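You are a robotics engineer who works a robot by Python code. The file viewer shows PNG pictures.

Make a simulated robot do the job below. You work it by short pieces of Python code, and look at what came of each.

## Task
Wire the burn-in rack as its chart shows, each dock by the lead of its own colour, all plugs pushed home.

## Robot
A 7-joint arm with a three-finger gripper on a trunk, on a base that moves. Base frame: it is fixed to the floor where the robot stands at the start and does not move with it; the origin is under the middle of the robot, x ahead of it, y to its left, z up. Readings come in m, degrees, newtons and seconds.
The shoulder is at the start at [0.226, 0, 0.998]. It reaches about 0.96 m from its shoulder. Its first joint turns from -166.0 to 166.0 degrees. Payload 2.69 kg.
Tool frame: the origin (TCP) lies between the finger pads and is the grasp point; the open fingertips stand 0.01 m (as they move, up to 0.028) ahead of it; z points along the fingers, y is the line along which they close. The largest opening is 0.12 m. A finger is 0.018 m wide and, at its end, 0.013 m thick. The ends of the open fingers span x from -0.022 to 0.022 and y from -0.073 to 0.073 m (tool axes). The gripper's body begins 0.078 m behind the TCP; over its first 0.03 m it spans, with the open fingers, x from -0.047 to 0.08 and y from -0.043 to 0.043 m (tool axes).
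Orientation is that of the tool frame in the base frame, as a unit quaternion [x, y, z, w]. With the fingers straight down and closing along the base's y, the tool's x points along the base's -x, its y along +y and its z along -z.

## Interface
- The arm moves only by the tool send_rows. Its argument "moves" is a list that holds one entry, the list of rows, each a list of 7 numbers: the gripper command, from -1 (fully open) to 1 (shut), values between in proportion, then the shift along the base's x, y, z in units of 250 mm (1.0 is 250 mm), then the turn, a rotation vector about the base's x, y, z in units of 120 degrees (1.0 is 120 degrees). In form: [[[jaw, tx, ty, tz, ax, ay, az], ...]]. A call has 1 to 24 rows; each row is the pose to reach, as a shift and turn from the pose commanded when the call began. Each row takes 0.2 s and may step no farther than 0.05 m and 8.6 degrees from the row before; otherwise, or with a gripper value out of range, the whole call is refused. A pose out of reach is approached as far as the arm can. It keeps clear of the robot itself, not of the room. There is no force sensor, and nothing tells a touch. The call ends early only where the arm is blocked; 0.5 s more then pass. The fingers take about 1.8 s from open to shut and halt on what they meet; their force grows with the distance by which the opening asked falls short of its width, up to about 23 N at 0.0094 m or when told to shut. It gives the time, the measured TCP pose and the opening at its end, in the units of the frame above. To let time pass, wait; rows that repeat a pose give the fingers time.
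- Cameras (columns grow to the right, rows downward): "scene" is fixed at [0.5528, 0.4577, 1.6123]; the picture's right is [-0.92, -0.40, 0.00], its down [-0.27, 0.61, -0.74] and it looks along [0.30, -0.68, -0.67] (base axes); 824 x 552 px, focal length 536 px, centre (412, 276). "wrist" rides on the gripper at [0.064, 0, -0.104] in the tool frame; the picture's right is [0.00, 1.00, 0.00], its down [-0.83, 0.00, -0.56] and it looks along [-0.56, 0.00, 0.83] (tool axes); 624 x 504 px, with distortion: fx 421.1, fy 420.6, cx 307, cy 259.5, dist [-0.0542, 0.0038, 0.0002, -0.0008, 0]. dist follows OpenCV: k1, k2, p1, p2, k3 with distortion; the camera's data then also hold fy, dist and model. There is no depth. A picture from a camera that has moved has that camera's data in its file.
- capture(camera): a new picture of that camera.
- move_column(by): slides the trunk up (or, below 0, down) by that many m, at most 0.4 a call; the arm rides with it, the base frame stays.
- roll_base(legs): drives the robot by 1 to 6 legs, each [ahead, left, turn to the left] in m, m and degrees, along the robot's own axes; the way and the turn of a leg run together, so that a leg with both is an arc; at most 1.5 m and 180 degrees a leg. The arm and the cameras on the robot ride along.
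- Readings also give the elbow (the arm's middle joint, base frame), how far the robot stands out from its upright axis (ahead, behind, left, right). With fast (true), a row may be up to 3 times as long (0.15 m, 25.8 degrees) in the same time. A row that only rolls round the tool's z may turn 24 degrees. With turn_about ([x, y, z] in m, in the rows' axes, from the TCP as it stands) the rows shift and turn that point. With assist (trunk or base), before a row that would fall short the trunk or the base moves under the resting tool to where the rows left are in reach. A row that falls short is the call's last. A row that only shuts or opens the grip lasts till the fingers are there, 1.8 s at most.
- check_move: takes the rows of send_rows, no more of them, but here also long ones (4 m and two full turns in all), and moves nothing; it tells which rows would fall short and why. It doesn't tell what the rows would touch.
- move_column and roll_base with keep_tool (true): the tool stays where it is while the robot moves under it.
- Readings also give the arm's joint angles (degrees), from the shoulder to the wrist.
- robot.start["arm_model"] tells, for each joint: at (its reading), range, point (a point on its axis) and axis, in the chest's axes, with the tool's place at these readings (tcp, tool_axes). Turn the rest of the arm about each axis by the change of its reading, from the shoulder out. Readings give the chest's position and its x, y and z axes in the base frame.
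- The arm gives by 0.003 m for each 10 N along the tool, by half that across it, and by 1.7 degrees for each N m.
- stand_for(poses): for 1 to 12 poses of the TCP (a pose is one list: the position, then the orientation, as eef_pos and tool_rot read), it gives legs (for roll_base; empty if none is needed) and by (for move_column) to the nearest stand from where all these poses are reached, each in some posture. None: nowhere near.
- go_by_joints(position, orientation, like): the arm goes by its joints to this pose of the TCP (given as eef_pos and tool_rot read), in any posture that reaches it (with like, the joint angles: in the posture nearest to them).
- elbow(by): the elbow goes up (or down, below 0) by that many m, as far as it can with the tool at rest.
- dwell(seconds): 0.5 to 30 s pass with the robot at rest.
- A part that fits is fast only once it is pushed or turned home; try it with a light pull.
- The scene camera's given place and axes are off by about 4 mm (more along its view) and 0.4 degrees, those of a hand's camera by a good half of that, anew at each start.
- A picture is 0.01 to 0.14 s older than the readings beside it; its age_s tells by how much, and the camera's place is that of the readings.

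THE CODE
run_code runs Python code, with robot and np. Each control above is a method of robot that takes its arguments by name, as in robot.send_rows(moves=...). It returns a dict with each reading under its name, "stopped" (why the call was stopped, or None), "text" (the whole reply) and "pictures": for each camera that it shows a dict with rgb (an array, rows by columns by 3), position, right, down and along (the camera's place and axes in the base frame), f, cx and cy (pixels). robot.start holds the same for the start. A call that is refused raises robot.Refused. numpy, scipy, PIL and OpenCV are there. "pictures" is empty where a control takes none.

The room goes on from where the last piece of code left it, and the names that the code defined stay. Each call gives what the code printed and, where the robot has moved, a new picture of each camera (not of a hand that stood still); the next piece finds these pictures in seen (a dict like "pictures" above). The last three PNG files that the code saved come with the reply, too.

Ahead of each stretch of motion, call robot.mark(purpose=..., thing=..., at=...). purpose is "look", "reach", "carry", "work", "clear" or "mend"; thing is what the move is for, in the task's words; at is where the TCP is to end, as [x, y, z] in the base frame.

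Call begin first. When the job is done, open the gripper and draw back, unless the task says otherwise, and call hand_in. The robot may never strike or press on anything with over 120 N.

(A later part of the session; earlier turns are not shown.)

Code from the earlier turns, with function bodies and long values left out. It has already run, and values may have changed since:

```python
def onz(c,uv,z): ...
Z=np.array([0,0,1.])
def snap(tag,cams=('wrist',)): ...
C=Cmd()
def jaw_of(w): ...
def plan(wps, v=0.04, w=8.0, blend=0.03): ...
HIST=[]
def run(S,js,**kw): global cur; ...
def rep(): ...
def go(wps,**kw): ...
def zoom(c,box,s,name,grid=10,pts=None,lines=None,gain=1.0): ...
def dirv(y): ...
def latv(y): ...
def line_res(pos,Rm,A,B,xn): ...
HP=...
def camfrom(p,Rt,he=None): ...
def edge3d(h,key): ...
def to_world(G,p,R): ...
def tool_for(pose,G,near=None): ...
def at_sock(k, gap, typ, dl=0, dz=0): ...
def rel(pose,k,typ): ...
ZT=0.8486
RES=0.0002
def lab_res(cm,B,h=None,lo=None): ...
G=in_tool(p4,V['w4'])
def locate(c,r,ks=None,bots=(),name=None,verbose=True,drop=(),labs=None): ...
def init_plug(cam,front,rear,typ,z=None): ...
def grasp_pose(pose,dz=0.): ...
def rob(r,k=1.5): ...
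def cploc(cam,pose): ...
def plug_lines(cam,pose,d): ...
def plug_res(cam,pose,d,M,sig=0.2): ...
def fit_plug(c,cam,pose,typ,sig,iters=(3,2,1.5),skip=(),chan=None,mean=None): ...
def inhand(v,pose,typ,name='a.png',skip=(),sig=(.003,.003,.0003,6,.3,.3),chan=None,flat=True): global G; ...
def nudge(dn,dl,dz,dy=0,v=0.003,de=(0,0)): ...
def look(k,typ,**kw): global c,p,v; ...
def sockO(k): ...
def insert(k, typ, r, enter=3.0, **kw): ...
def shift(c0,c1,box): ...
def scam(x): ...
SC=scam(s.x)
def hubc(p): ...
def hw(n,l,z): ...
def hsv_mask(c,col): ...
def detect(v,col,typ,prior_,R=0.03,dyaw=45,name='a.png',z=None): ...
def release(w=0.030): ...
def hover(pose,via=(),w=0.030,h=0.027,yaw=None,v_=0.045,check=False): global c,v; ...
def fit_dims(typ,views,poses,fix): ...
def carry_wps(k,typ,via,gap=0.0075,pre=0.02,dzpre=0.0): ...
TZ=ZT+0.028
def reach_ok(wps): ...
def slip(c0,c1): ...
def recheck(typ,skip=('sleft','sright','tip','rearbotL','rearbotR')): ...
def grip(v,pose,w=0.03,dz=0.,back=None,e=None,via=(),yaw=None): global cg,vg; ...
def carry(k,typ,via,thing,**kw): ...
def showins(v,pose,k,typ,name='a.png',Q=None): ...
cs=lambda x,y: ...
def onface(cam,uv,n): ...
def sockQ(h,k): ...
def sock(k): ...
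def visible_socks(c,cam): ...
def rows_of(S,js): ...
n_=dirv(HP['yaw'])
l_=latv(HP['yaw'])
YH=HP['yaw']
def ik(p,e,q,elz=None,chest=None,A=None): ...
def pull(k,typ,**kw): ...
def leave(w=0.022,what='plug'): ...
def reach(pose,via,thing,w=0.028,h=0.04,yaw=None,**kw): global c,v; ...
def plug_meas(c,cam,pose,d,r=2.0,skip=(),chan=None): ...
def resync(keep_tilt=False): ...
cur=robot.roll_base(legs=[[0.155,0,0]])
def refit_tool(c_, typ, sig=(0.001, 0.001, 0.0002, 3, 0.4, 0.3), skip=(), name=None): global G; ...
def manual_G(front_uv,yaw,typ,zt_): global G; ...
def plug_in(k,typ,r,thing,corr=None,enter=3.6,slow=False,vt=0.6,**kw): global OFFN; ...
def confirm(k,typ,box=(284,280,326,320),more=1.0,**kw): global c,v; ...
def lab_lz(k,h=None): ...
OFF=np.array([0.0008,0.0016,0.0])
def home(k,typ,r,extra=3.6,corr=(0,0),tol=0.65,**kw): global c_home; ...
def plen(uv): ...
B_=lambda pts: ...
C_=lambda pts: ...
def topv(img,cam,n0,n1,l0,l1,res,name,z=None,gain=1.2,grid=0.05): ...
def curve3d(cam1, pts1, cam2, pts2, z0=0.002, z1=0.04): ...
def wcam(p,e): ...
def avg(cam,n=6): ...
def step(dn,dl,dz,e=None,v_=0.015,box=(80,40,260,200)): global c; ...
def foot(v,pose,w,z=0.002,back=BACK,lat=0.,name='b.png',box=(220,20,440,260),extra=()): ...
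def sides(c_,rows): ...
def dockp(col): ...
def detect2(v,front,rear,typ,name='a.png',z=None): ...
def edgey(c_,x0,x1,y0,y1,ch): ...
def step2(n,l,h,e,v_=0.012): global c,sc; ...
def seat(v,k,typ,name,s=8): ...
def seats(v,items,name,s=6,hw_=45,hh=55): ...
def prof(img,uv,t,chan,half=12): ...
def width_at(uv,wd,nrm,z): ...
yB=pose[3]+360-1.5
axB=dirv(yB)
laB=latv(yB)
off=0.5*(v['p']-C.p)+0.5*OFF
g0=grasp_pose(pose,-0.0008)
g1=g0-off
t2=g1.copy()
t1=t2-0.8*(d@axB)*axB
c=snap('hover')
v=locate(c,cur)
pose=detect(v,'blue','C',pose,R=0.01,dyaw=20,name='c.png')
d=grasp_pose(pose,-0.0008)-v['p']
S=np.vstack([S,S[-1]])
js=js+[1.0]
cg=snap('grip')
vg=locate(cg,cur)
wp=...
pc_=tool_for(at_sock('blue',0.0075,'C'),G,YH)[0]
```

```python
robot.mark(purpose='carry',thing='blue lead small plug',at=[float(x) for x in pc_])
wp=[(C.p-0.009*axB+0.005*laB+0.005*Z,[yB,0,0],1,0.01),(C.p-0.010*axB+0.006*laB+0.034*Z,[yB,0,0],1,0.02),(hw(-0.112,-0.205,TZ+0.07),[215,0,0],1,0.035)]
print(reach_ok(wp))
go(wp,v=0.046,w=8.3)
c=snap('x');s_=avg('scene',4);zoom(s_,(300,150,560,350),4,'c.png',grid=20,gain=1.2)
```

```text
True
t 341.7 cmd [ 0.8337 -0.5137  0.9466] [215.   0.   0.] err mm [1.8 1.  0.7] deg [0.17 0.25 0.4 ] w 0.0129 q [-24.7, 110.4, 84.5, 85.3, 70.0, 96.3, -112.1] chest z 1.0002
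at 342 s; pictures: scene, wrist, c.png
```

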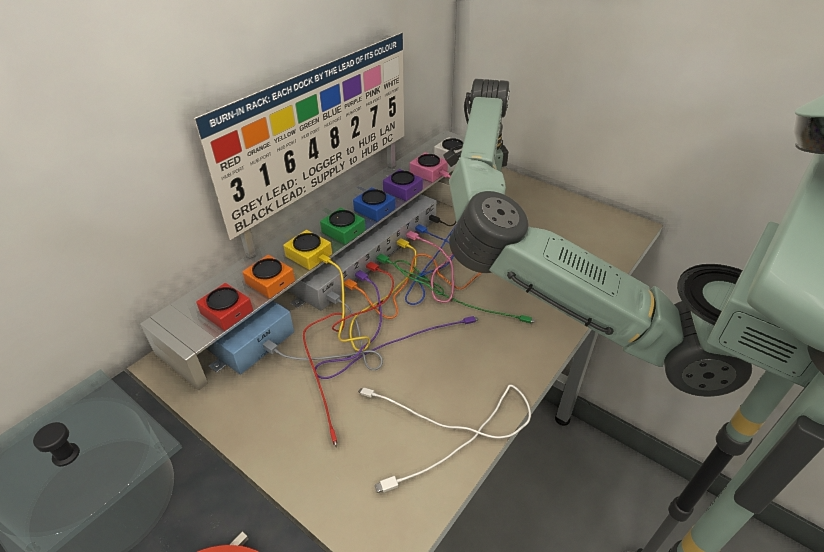

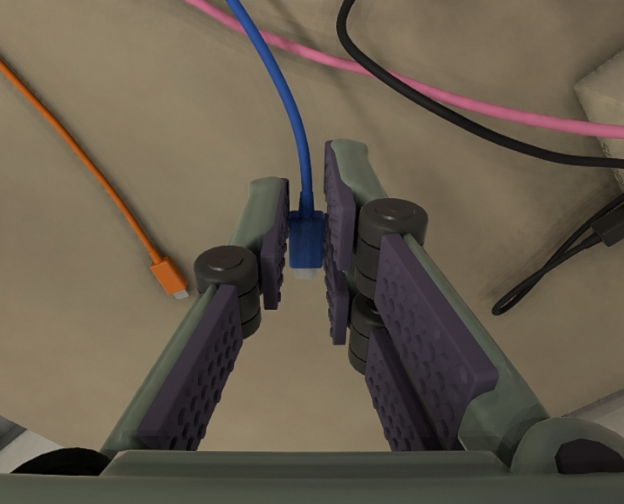

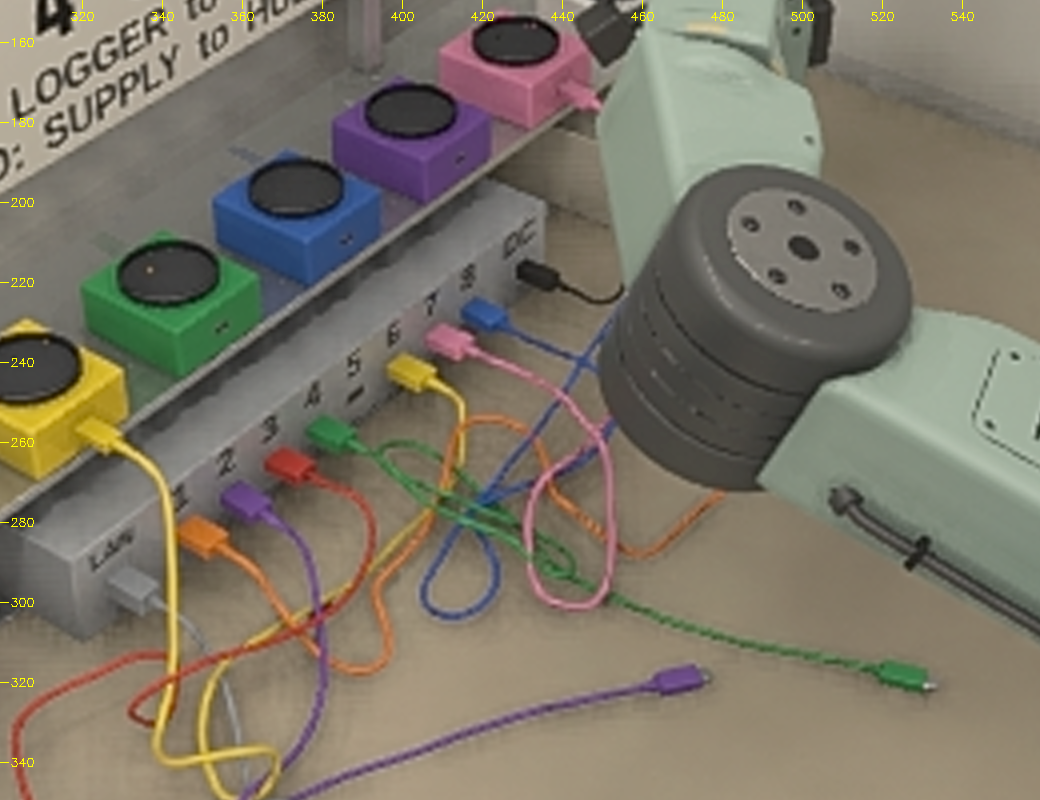

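```python
via=[(hw(-0.138,-0.17,TZ+0.088),[140,0,0],1),(hw(-0.125,-0.11,TZ+0.105),[65,0,0],1),(hw(-0.06,-0.062,TZ+0.115),[0,0,0],1)]
r=carry('blue','C',via,'blue lead small plug',pre=0.006,dzpre=0.012)
s_=avg('scene',4);zoom(s_,(300,150,560,350),4,'c.png',grid=20,gain=1.2)
```

```text
t 348.9 cmd [ 0.97   -0.3888  0.9722] [-13.7908   0.       0.6283] err mm [ 0.9  0.  -0. ] deg [0.12 0.31 0.68] w 0.0129 q [-29.2, 106.2, 80.5, 63.9, 80.5, 105.8, 142.4] chest z 1.0003
locate ['green', 'blue', 'purple'] ['2', '3', '4', '7', '8', 'DC'] d mm [ 0.28  0.13 -0.28] deg [-0.03 -0.04 -0.02] rms 2.33 off [0.43 0.45 0.02]
gap,lat,vert,yaw,pitch,roll [ 7.46 -0.94  0.04  0.1   0.03  0.66]
at 349 s; pictures: scene, wrist, a.png, c.png
```

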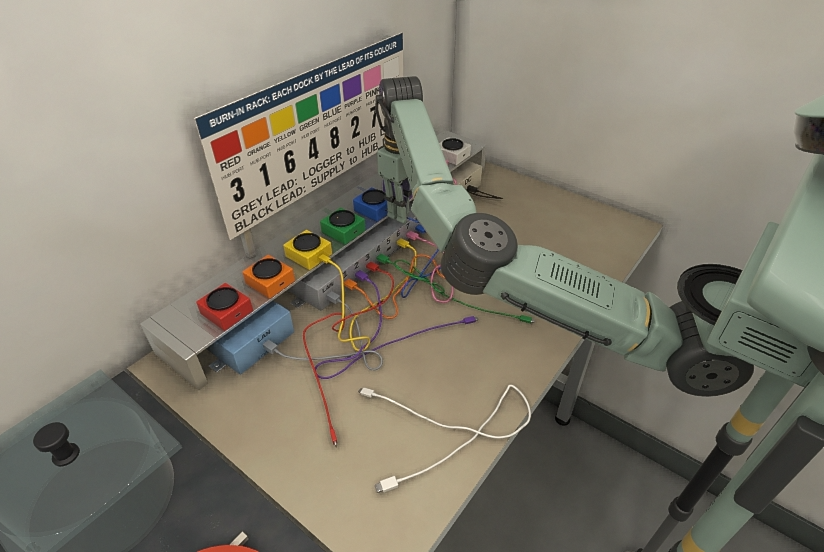

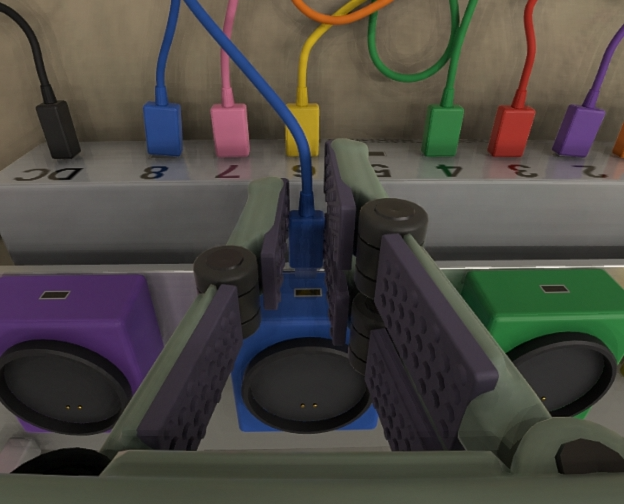

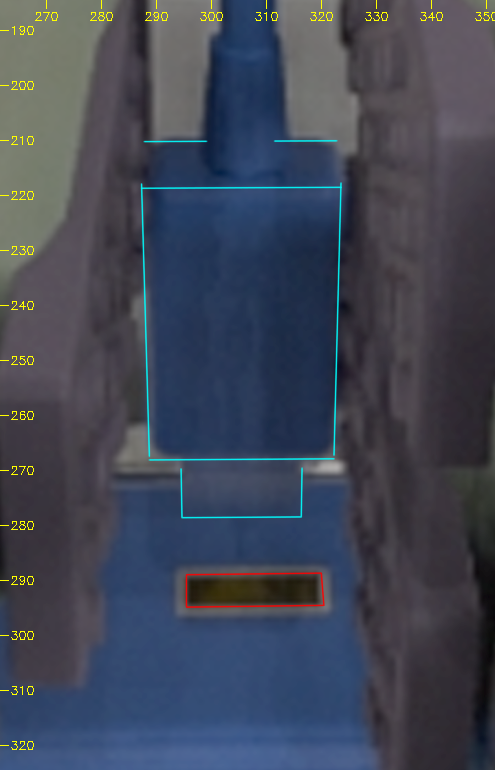

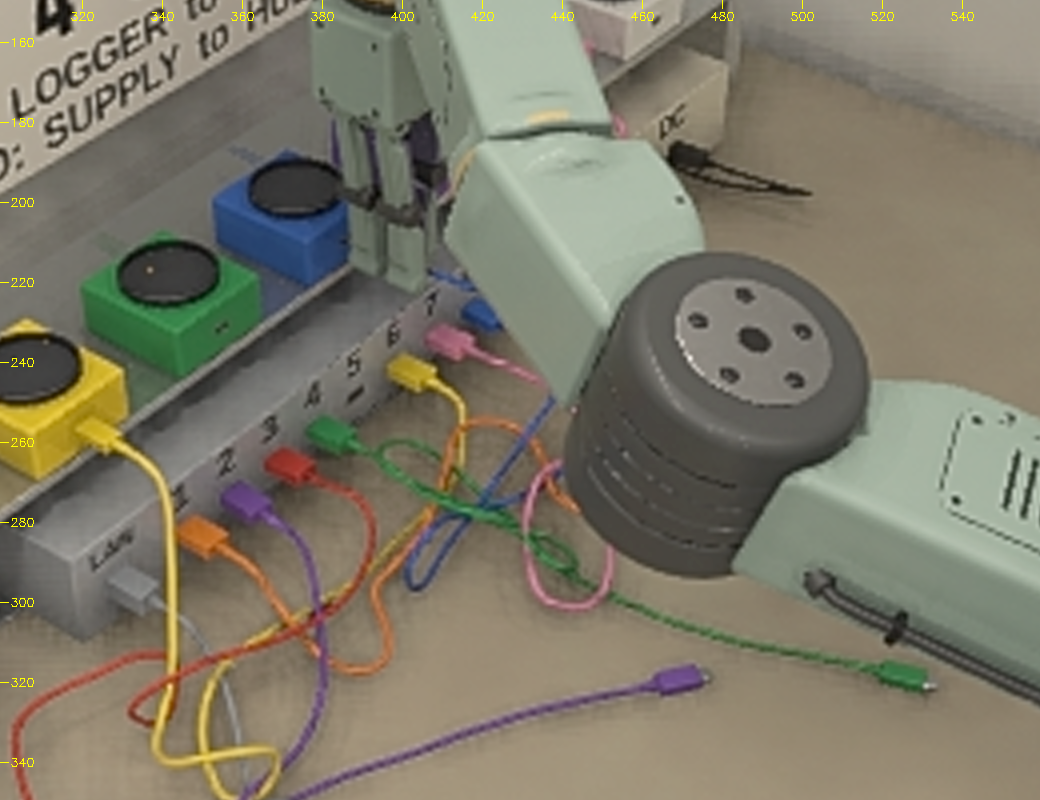

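```python
def resid(v):
    cm=camfrom(v['p'],v['R'])
    out=[(e[0][1:],round(float(np.mean(line_res(*cm,*edge3d(HP,e[0]),e[1]))),2)) for e in v['E']]
    print(out);print([b[0] for b in v['B']],np.round(lab_res(cm,v['B']),1))
resid(v)
v2=locate(c,cur,labs=['2','3','7','DC']);resid(v2);print(rel(to_world(G,v2['p'],v2['R']),'blue','C'))
```

```text
[(('green', 0), 0.29), (('green', 1), 0.27), (('green', 2), 0.08), (('green', 3), 0.23), (('blue', 0), 0.49), (('blue', 1), 0.62), (('blue', 2), 0.24), (('blue', 3), 0.01), (('purple', 0), 0.29), (('purple', 1), 0.42), (('purple', 2), -0.05), (('purple', 3), 0.07)]
['2', '3', '4', '7', '8', 'DC'] [-0.2 -0.3  2.3  3.2 -0.2  1.1 -4.4  3.5 -2.5  0.6 -1.1  0. ]
locate ['green', 'blue', 'purple'] ['2', '3', '7', 'DC'] d mm [ 0.31  0.15 -0.31] deg [-0.02 -0.02 -0.03] rms 2.55 off [ 0.45  0.47 -0.01]
[(('green', 0), 0.27), (('green', 1), 0.25), (('green', 2), 0.1), (('green', 3), 0.26), (('blue', 0), 0.44), (('blue', 1), 0.56), (('blue', 2), 0.29), (('blue', 3), 0.08), (('purple', 0), 0.22), (('purple', 1), 0.36), (('purple', 2), 0.01), (('purple', 3), 0.13)]
['2', '3', '7', 'DC'] [-0.3 -0.   1.7  3.3 -5.6  4.3 -1.5  0.4]
[ 7.4433 -0.9139 -0.0045  0.0979  0.0115  0.6638]
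at 349 s; pictures: none, as the robot has not moved
```

```python
key='blue';labs=['2','DC']
robot.mark(purpose='work',thing='blue lead small plug into blue dock',at=[float(x) for x in C.p+0.0137*n_])
nudge(5,0.92,0.3)
r=look(key,'C',drop=[(key,i) for i in range(4)],labs=labs)
```

```text
t 350.0 cmd [ 0.975  -0.3891  0.9725] [-13.7908   0.       0.6283] err mm [0.5 0.7 0.7] deg [0.23 0.43 0.58] w 0.0129 q [-28.3, 106.3, 80.8, 62.0, 80.8, 105.9, 143.5] chest z 1.0003
locate ['green', 'purple'] ['2', 'DC'] d mm [ 0.3   0.49 -0.83] deg [ 0.02  0.01 -0.08] rms 2.34 off [ 0.28  0.39 -0.17]
gap,lat,vert,yaw,pitch,roll [ 2.58 -0.07  0.19  0.16  0.1   0.6 ]
at 350 s; pictures: scene, wrist, a.png
```

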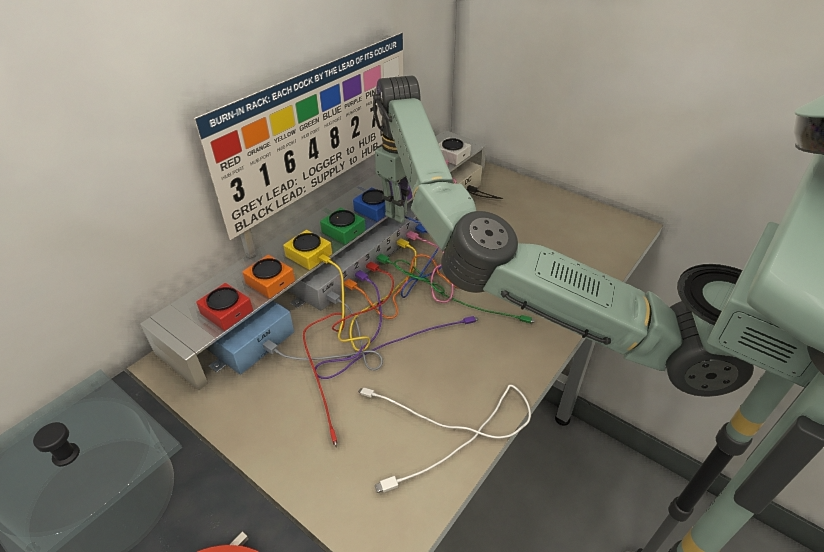

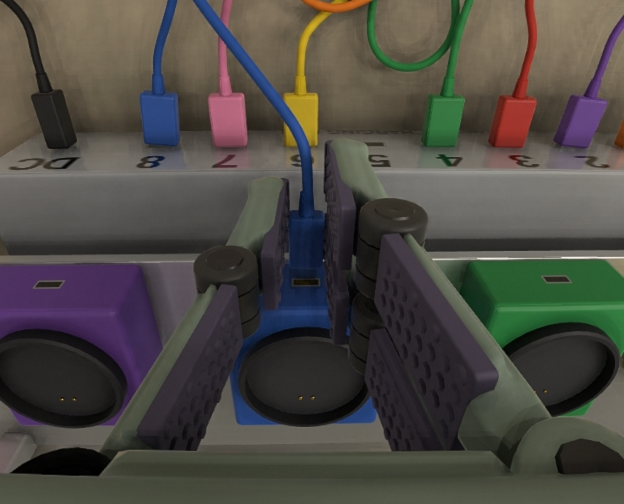

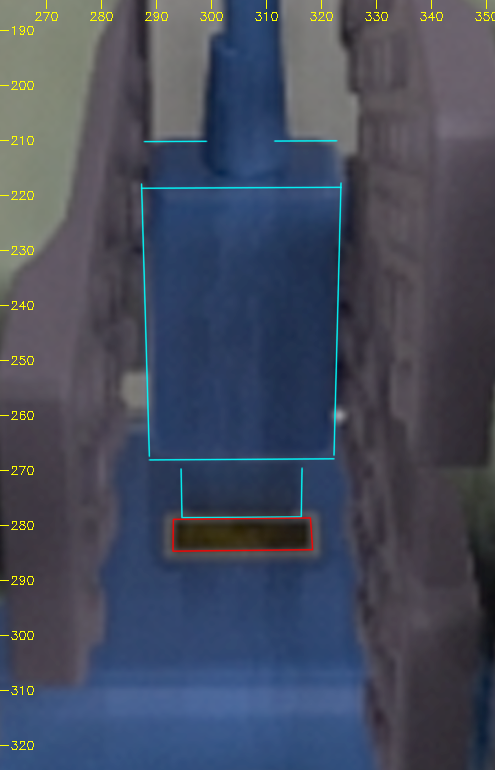

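```python
r=plug_in(key,'C',r,None,corr=(r[1]+0.05,r[2]-0.45),enter=3.3,slow=True,labs=labs)
```

```text
t 351.2 cmd [ 0.9811 -0.3906  0.9728] [-13.9011   0.       0.6283] err mm [-0.6  1.1  0.6] deg [ 0.23 -0.04  0.64] w 0.0129 q [-27.1, 106.3, 81.2, 59.6, 81.0, 106.4, 144.8] chest z 1.0003
locate ['5', 'green', 'purple'] ['2', 'DC'] d mm [ 0.09  0.73 -1.01] deg [-0.02  0.01  0.02] rms 1.77 off [-1.52  1.03  0.04]
gap,lat,vert,yaw,pitch,roll [-1.69  0.58  0.42  0.14 -0.36  0.61]
t 352.0 cmd [ 0.9869 -0.3923  0.9728] [-13.9011   0.       0.6283] err mm [-1.6  2.4  0.4] deg [ 0.12 -0.39  0.71] w 0.0129 q [-26.0, 106.3, 81.6, 57.4, 81.2, 106.7, 145.9] chest z 1.0003
locate ['5', 'green', 'purple'] ['2', 'DC'] d mm [-0.5   0.29 -1.15] deg [-0.13 -0.08  0.05] rms 1.9 off [-3.3   1.02 -0.09]
gap,lat,vert,yaw,pitch,roll [-5.79  0.19  0.15  0.07 -0.6   0.6 ]
press 24 N; shoulder gap 0.28
t 352.5 cmd [ 0.9824 -0.3912  0.9728] [-13.9011   0.       0.6283] err mm [ 2.5  1.3 -0. ] deg [0.34 0.53 0.7 ] w 0.0129 q [-26.8, 106.3, 81.4, 59.1, 81.4, 105.9, 145.0] chest z 1.0003
locate ['green', 'purple'] ['2', 'DC'] d mm [-0.16  0.26 -0.6 ] deg [-0.03  0.07  0.  ] rms 2.14 off [ 1.4   0.95 -0.36]
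gap,lat,vert,yaw,pitch,roll [-6.26  0.23  0.29  0.24  0.16  0.66]
pull 7 N; shoulder gap -0.29
at 353 s; pictures: scene, wrist, a.png
```

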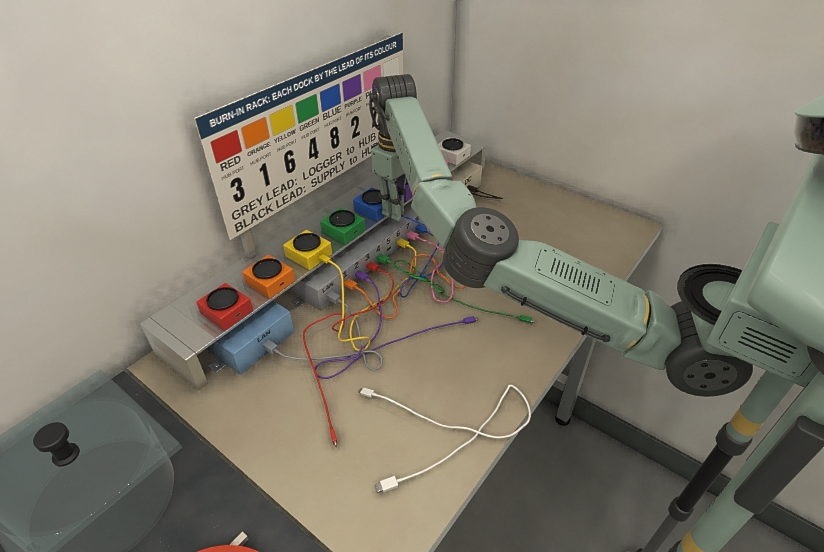

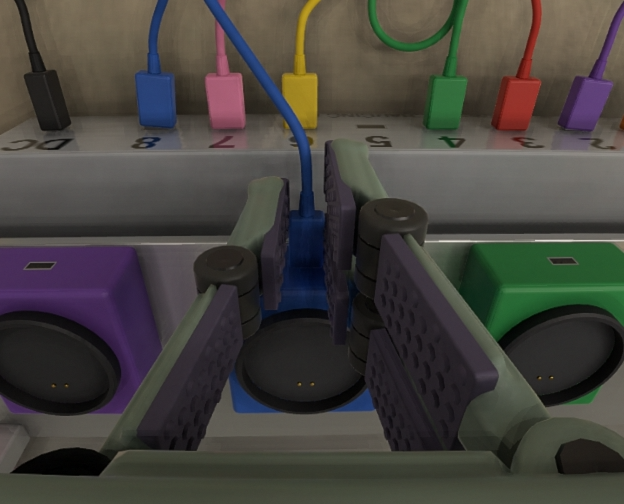

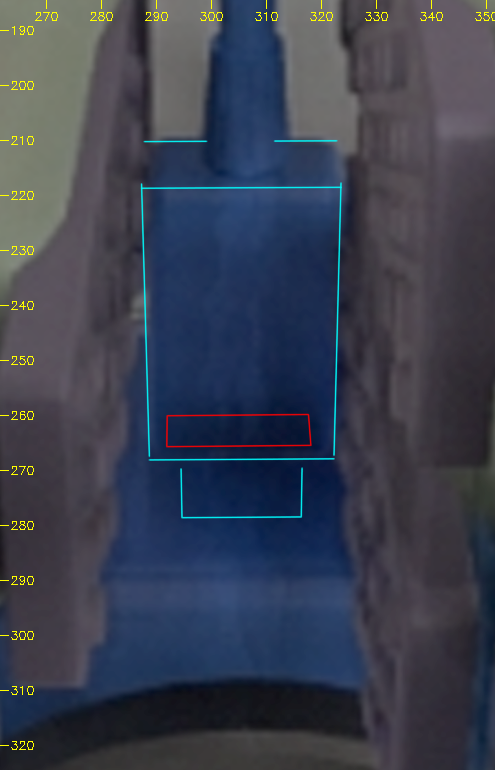

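```python
c=avg('wrist',8);v=locate(c,cur,labs=labs,ks=['green','purple'])
seats(v,[('DC','D'),('8','A'),('7','A'),('6','A')],'a.png',s=5,hw_=35,hh=45)
seats(v,[('4','A'),('3','A'),('2','A')],'b.png',s=5,hw_=35,hh=45)
s_=avg('scene',6)
topv(s_,SC,-0.48,0.05,-0.45,0.52,0.0007,'c.png')
```

```text
locate ['green', 'purple'] ['2', 'DC'] d mm [-0.16  0.26 -0.59] deg [-0.03  0.07  0.  ] rms 2.11 off [ 1.4   0.94 -0.35]
at 353 s; pictures: a.png, b.png, c.png
```

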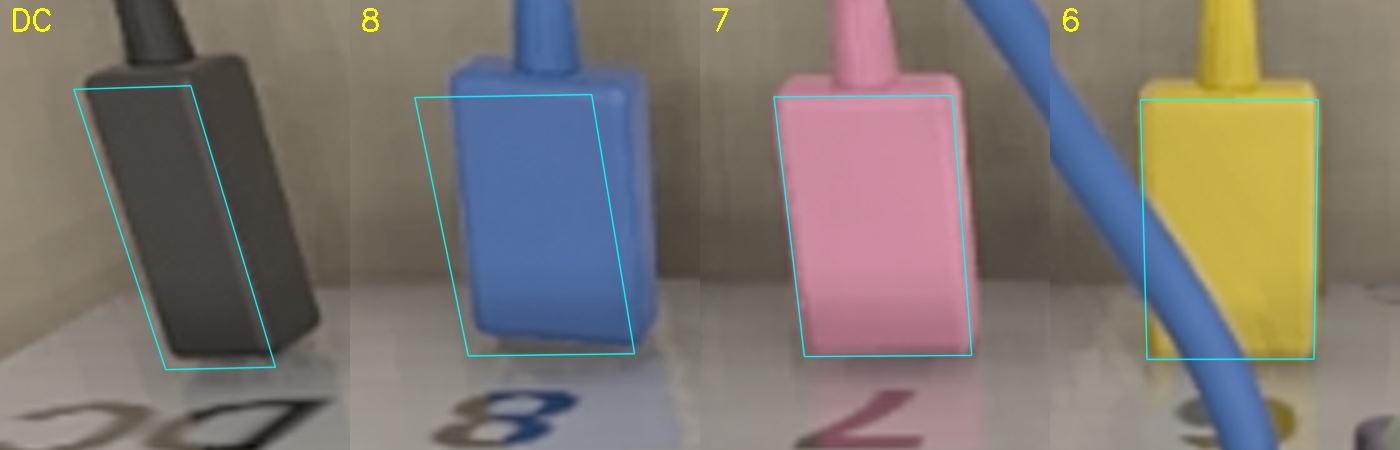

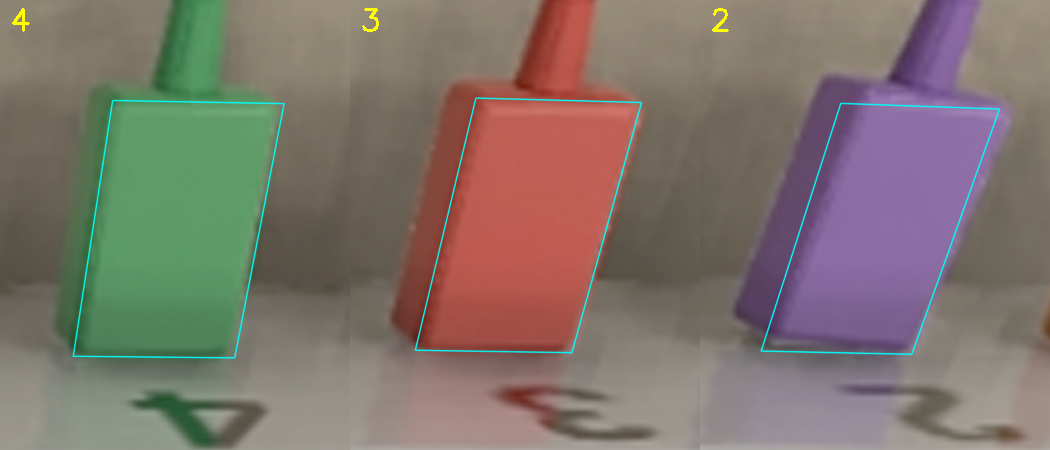

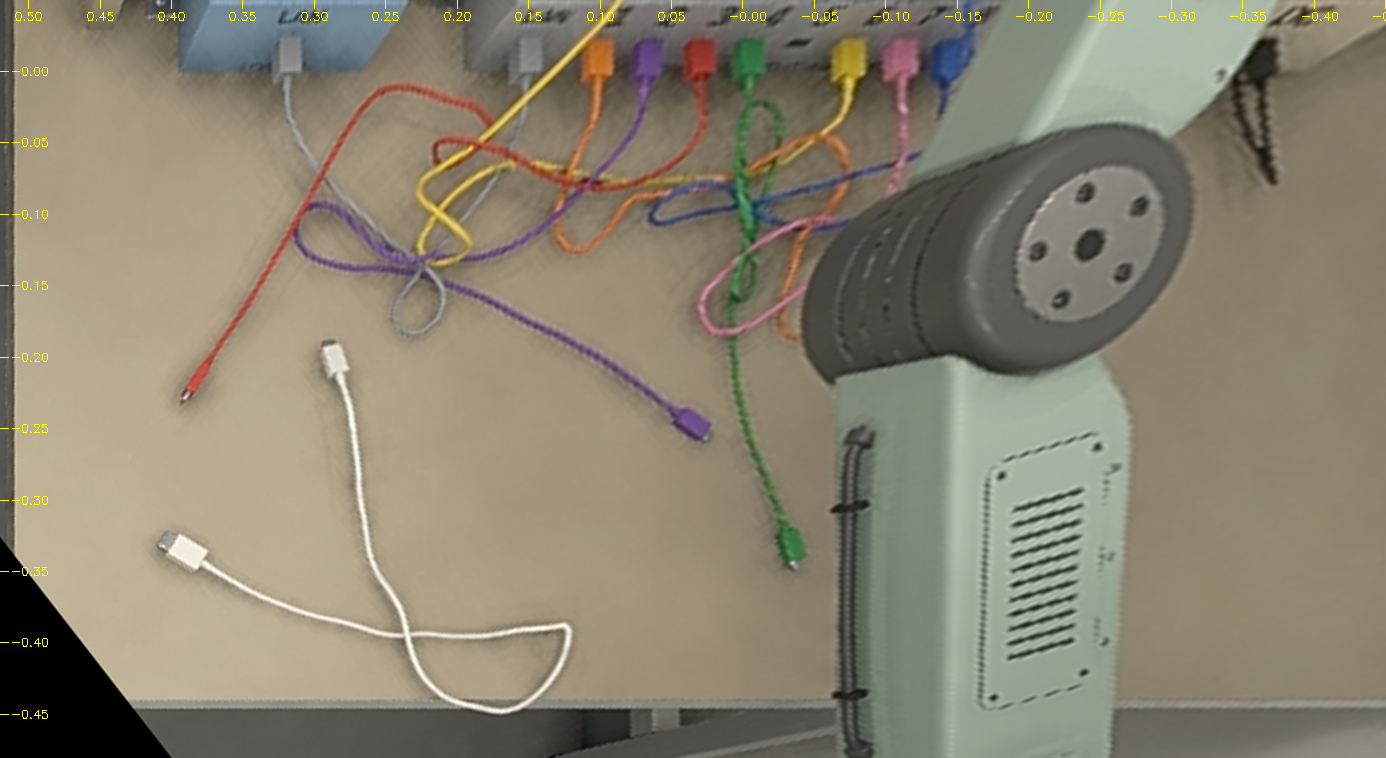

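```python
zoom(s_,(505,300,550,340),16,'a.png',grid=5,gain=1.2)
print('wall base',[hubc(q)[:2] for q in onz(SC,[(580,420),(700,478),(800,528)],0.0)])
ch=[]
for h in HIST:
    d=h[2];k=[x for x in d if 'chest' in x]
    q=d[k[0]];q=q if not isinstance(q,dict) else q.get('position')
    q=np.round(hubc(np.array(q,float).ravel()[:3])[:2],2)
    if not ch or np.abs(q-ch[-1]).max()>0.015: ch.append(q)
print(k,ch)
print(cur['text'][-900:])
```

```text
wall base [array([-0.4126, -0.5125]), array([-0.8036, -0.5472]), array([-1.0825, -0.5665])]
['chest position', 'chest axes'] [array([-0.75,  0.21]), array([-0.72, -0.01]), array([-0.63, -0.01]), array([-0.88, -0.  ]), array([-0.72, -0.  ])]
time: 352.5
eef_pos: [0.9849, -0.3899, 0.9728]
tool_rot: [0.118, 0.993, 0.011, 0.006]
gripper_width: 0.0129
joint angles: [-26.8, 106.3, 81.4, 59.1, 81.4, 105.9, 145.0]
elbow: [0.7281, -0.1566, 1.1049]
joints allow a turn about the tool's z of: [20.0, -320.0]
trunk travel left (down, up): [-0.575, 0.038]
robot x, y, heading: [0.1688, -0.1455, -14.2]
stands out: [0.903, 0.306, 0.306, 0.306]
chest position: [0.2873, -0.1758, 1.0003]
chest axes: [[0.9699, -0.2434, -0.0001], [0.2434, 0.9699, -0.0001], [0.0001, 0.0001, 1.0]]
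at 353 s; pictures: a.png
```

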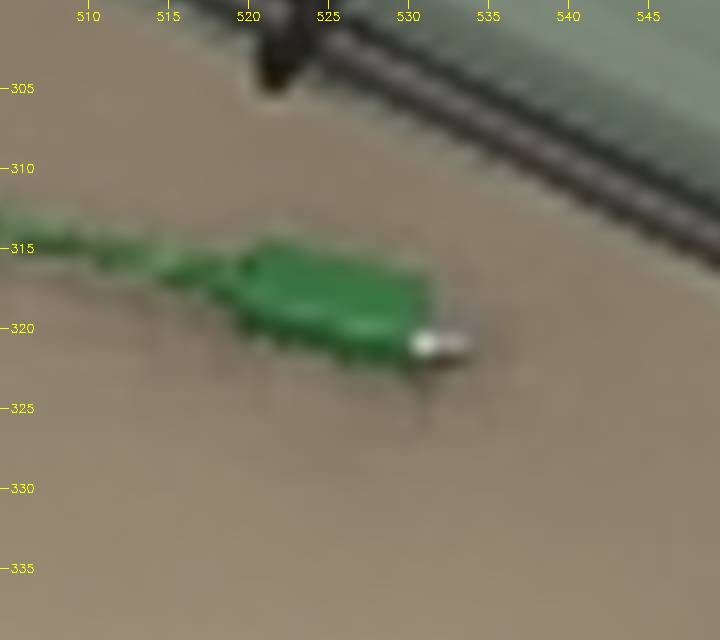

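```python
pose=init_plug(SC,(530.5,318.8),(521,316.3),'C');print(pose,hubc(pose))
yw=pose[3]%360
via0=[(C.p-0.004*n_+0.026*Z,C.e.copy(),jaw_of(0.022),0.02),(hw(-0.07,-0.05,TZ+0.15),[10,0,0],jaw_of(0.025)),(hw(-0.24,-0.04,TZ+0.12),[115,0,0],jaw_of(0.025))]
hp=grasp_pose(pose,0.035)-OFF
print(reach_ok(via0+[(hp,yw,0),(hp-0.035*Z,yw,0)]))
```

```text
[   0.6494   -0.294     0.8521 -177.0065    0.        0.    ] [-0.3428 -0.0349 -0.022 ]
True
at 353 s; pictures: scene, wrist
```

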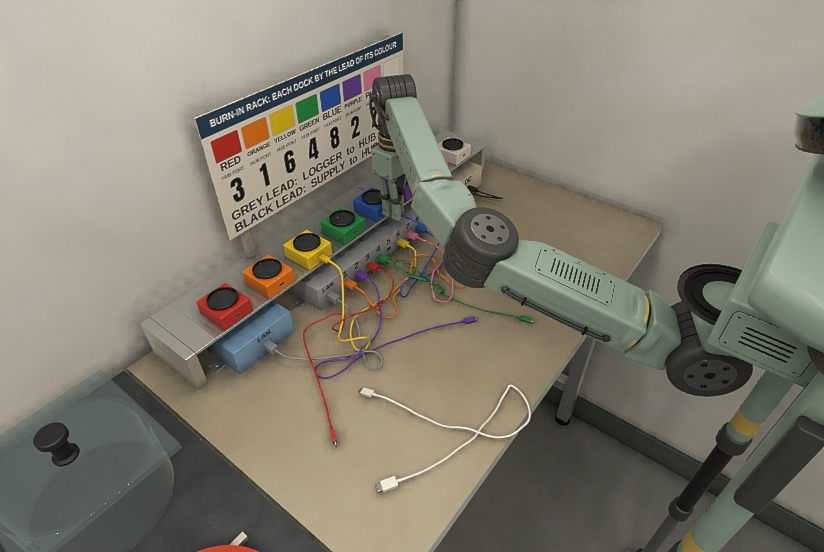

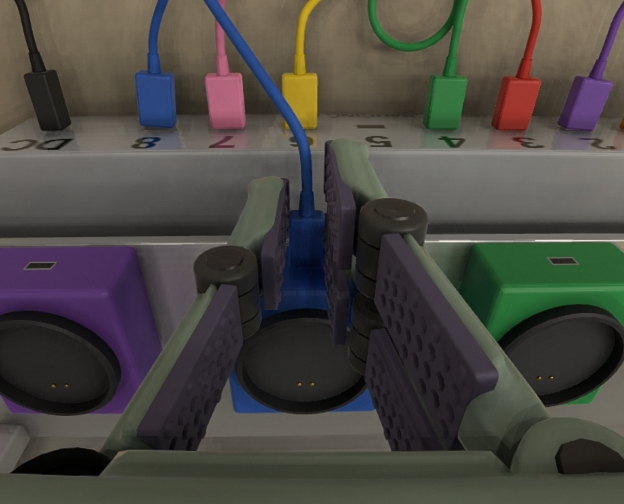

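```python
w0=leave(0.022,'blue lead small plug')
reach(pose,[w0]+via0[1:],'green lead small plug',w=0.025,h=0.035,yaw=yw)
pose=detect(v,'green','C',pose)
```

```text
t 358.3 cmd [ 0.6728 -0.2943  0.9122] [182.9935   0.       0.    ] err mm [2.6 0.9 0.5] deg [-0.02  0.24  0.45] w 0.0248 q [-70.7, 109.9, 69.1, 135.2, 61.1, 89.4, -85.1] chest z 0.9981
locate [] [] d mm [0. 0. 0.] deg [0. 0. 0.] rms 0.0 off [1.71 1.32 0.78]
detect green C score 1.02 [   0.6487   -0.294     0.8522 -175.457     0.2528    0.0411] fit 1.71 hub [-0.3435 -0.035 ]
at 358 s; pictures: scene, wrist, a.png
```

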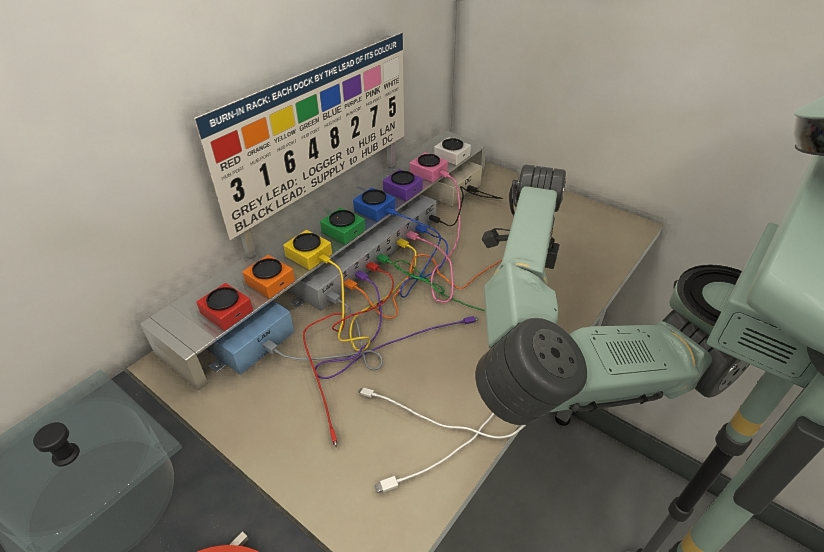

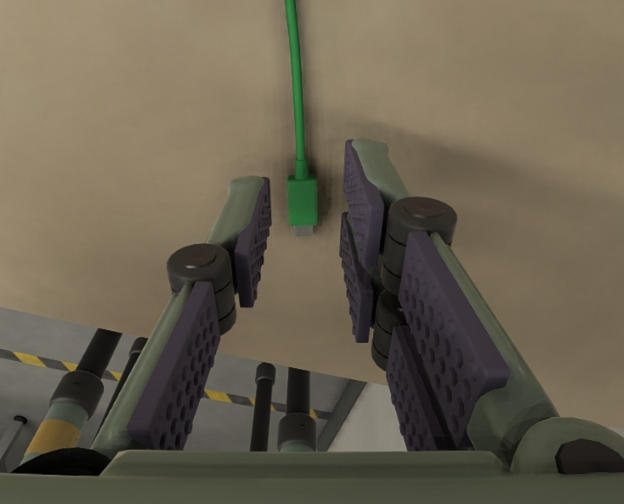

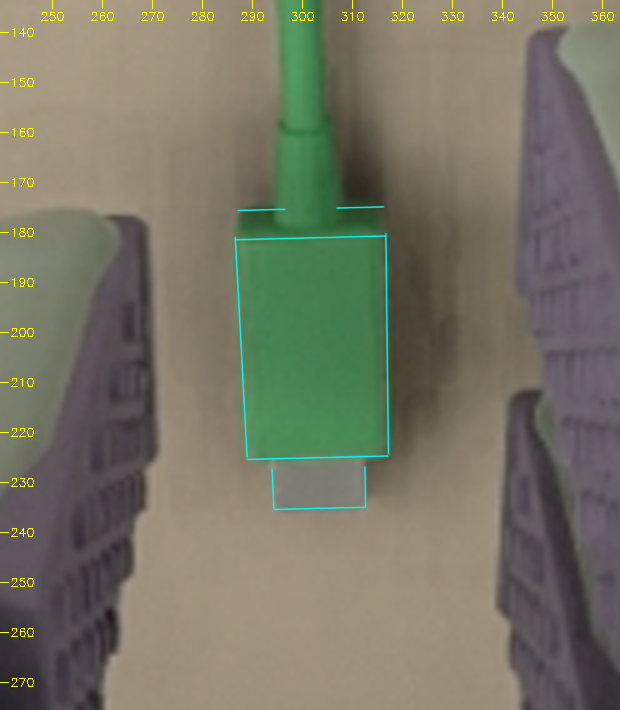

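```python
grip(v,pose,0.025,dz=-0.0008)
pz=inhand(vg,pose,'C','b.png')
s_=avg('scene',6);zoom(s_,(350,190,490,330),8,'c.png',grid=10,gain=1.2)
```

```text
t 360.5 cmd [ 0.6714 -0.2933  0.876 ] [184.543   0.      0.   ] err mm [2.3 1.7 0.6] deg [0.27 0.47 0.32] w 0.0128 q [-70.5, 108.7, 74.4, 137.7, 65.7, 85.9, -87.8] chest z 0.9982
locate [] [] d mm [0. 0. 0.] deg [0. 0. 0.] rms 0.0 off [1.58 1.47 1.57]
in hand [-24.34  -0.16  25.66] ypr [-0.18 -0.33 -0.26] z 0.00352 fit 1.68
at 361 s; pictures: scene, wrist, b.png, c.png
```

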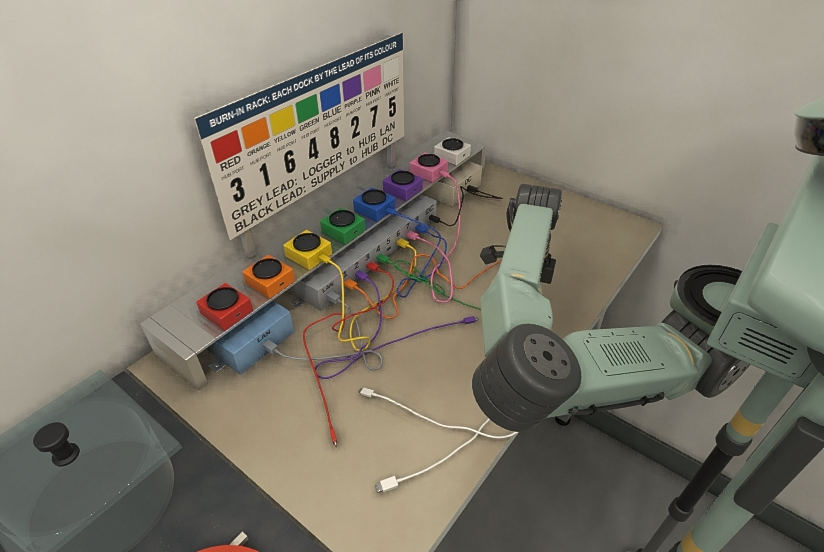

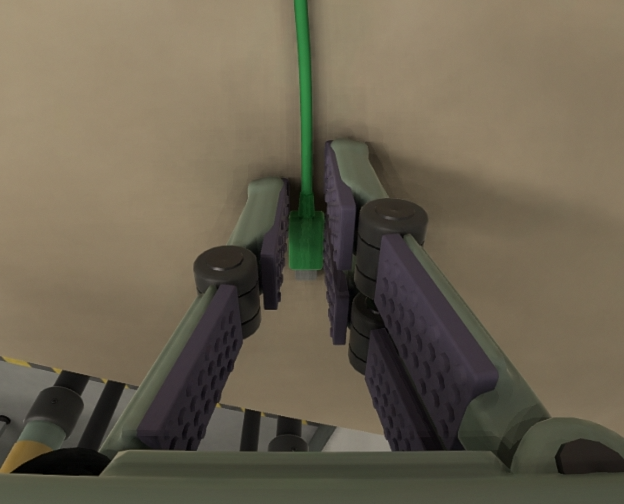

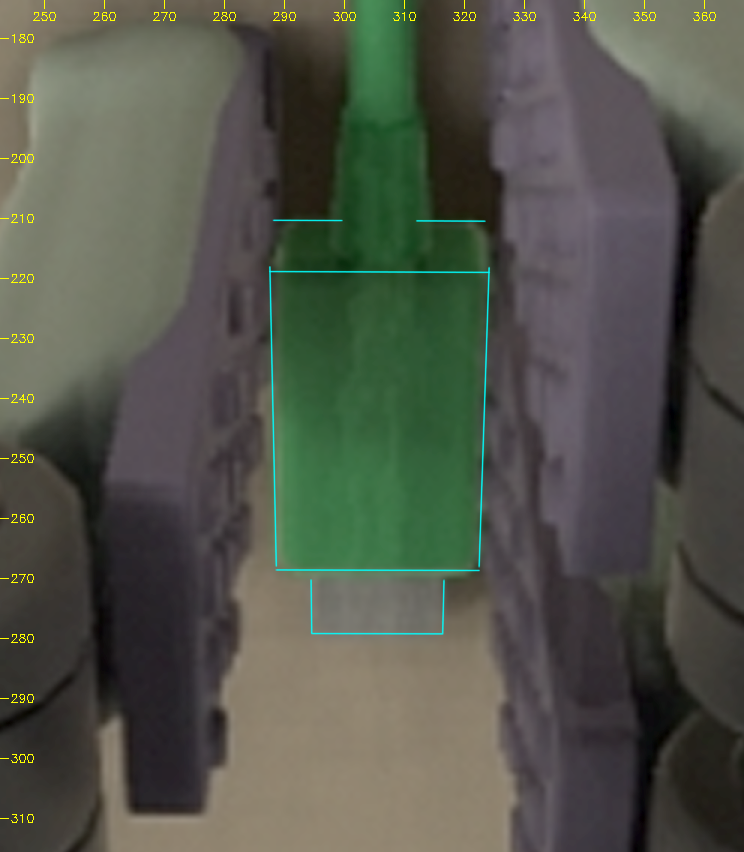

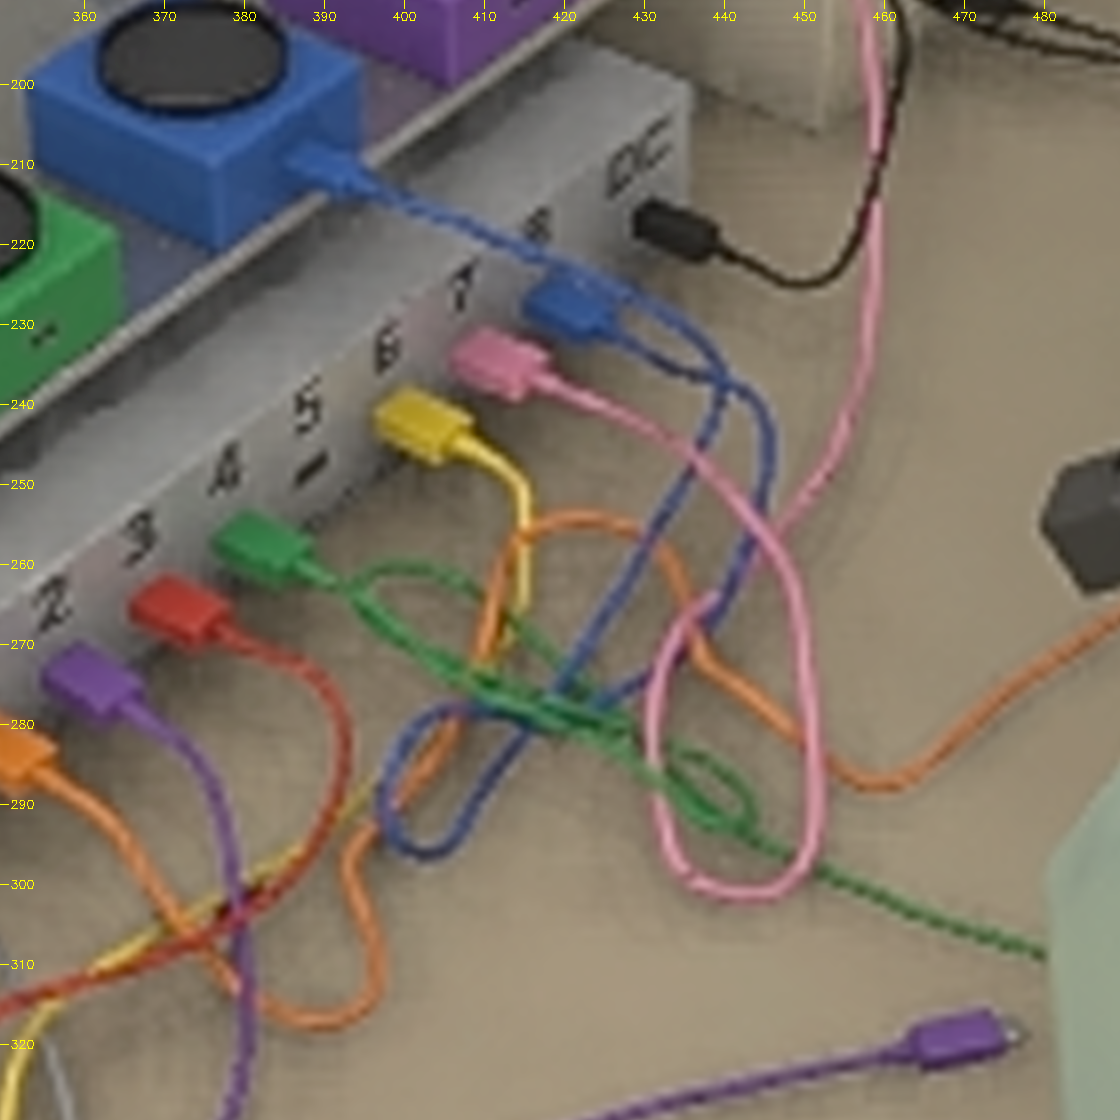

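```python
via=[(C.p+0.03*Z+0.004*n_+0.004*l_,[180,0,0],1,0.03),(hw(-0.265,0.06,TZ+0.075),[105,0,0],1),(hw(-0.16,0.08,TZ+0.105),[35,0,0],1),(hw(-0.06,0.056,TZ+0.113),[-8,0,0],1)]
r=carry('green','C',via,'green lead small plug',pre=0.006,dzpre=0.012,labs=['LAN','1','2','6','7'])
resid(v)
s_=avg('scene',4);zoom(s_,(300,150,560,350),4,'c.png',grid=20,gain=1.2)
```

```text
t 367.3 cmd [ 0.994  -0.2917  0.9713] [-13.4457   0.       0.    ] err mm [ 1.   2.  -0.2] deg [-0.11  0.26  0.72] w 0.0128 q [-38.6, 106.8, 81.4, 63.3, 79.2, 104.9, 152.2] chest z 0.999
locate ['5', 'green'] ['LAN', '1', '6', '7'] d mm [0.13 0.47 0.33] deg [-0.11 -0.18 -0.  ] rms 1.83 off [1.   1.8  0.66]
gap,lat,vert,yaw,pitch,roll [ 6.84  0.18  0.73 -0.11  0.13  0.4 ]
[(('5', 0), -0.08), (('5', 1), -0.07), (('5', 2), 0.18), (('5', 3), -0.19), (('green', 0), 0.58), (('green', 1), 0.42), (('green', 2), 0.07), (('green', 3), 0.16)]
['LAN', '1', '6', '7'] [ 0.1 -0.3  0.3  1.7 -0.6 -0.2 -0.5 -0.4]
at 367 s; pictures: scene, wrist, a.png, c.png
```

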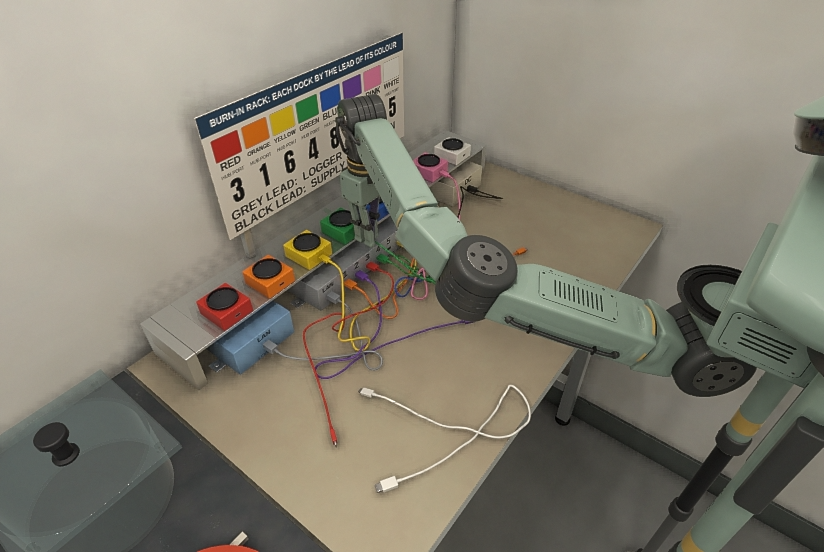

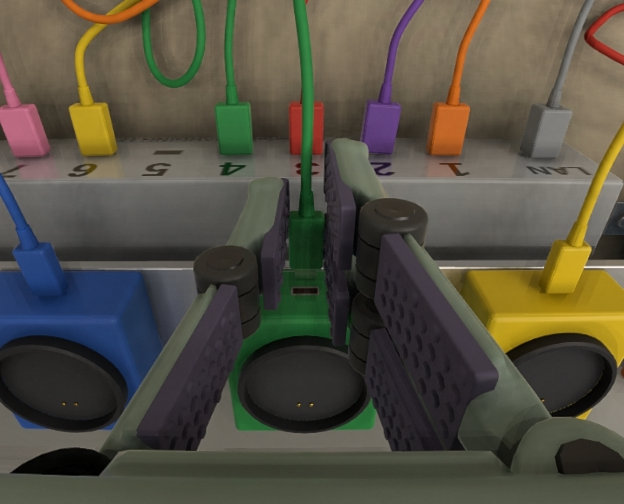

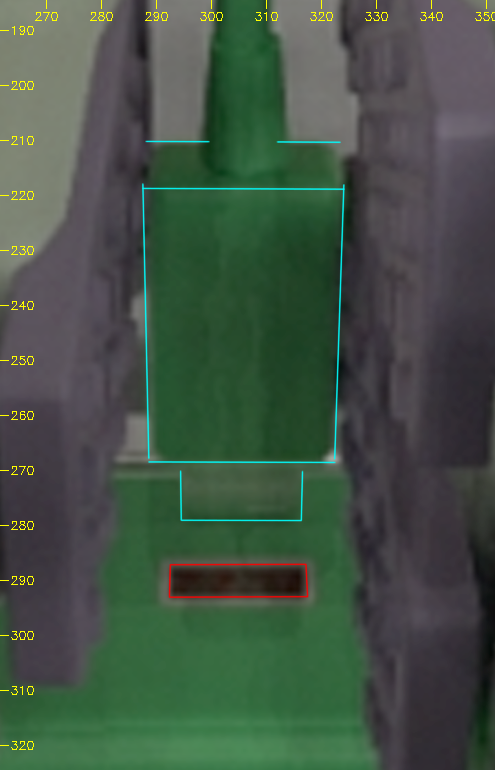

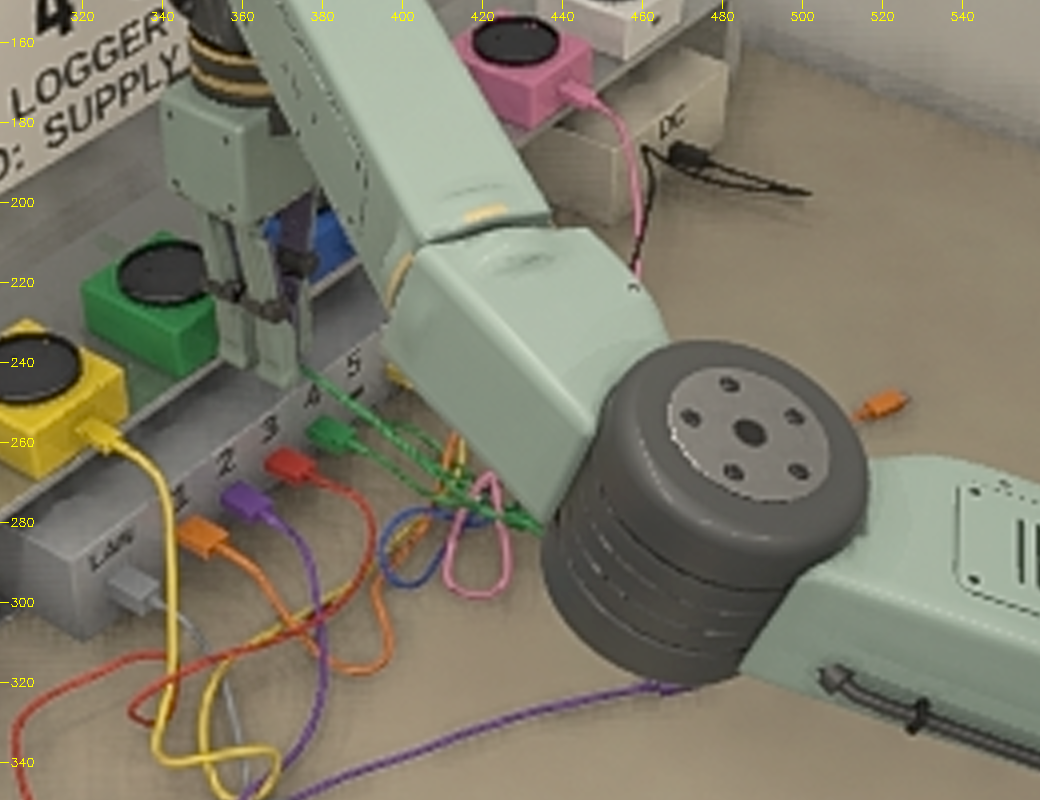

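```python
key='green';labs=['LAN','1','6','7']
robot.mark(purpose='work',thing='green lead small plug into green dock',at=[float(x) for x in C.p+0.013*n_])
nudge(4.0,-0.18,-0.3)
r=look(key,'C',drop=[(key,0)],labs=labs,ks=['5','green']);resid(v)
```

```text
t 368.1 cmd [ 0.9978 -0.2928  0.971 ] [-13.4457   0.       0.    ] err mm [1.8 0.6 0.9] deg [-0.11  0.26  0.72] w 0.0128 q [-37.7, 106.9, 81.7, 61.8, 79.5, 104.9, 152.9] chest z 0.999
locate ['5', 'green'] ['LAN', '1', '6', '7'] d mm [ 0.18  0.52 -1.13] deg [-0.11 -0.03 -0.01] rms 1.25 off [1.34 1.49 0.49]
gap,lat,vert,yaw,pitch,roll [ 2.57 -0.33  0.17 -0.11 -0.02  0.36]
[(('5', 0), -0.13), (('5', 1), -0.07), (('5', 2), 0.05), (('5', 3), -0.25), (('green', 1), 0.43), (('green', 2), -0.05), (('green', 3), 0.1)]
['LAN', '1', '6', '7'] [-0.4 -0.3 -0.1  0.2 -0.7 -0.5  0.  -0.9]
at 368 s; pictures: scene, wrist, a.png
```

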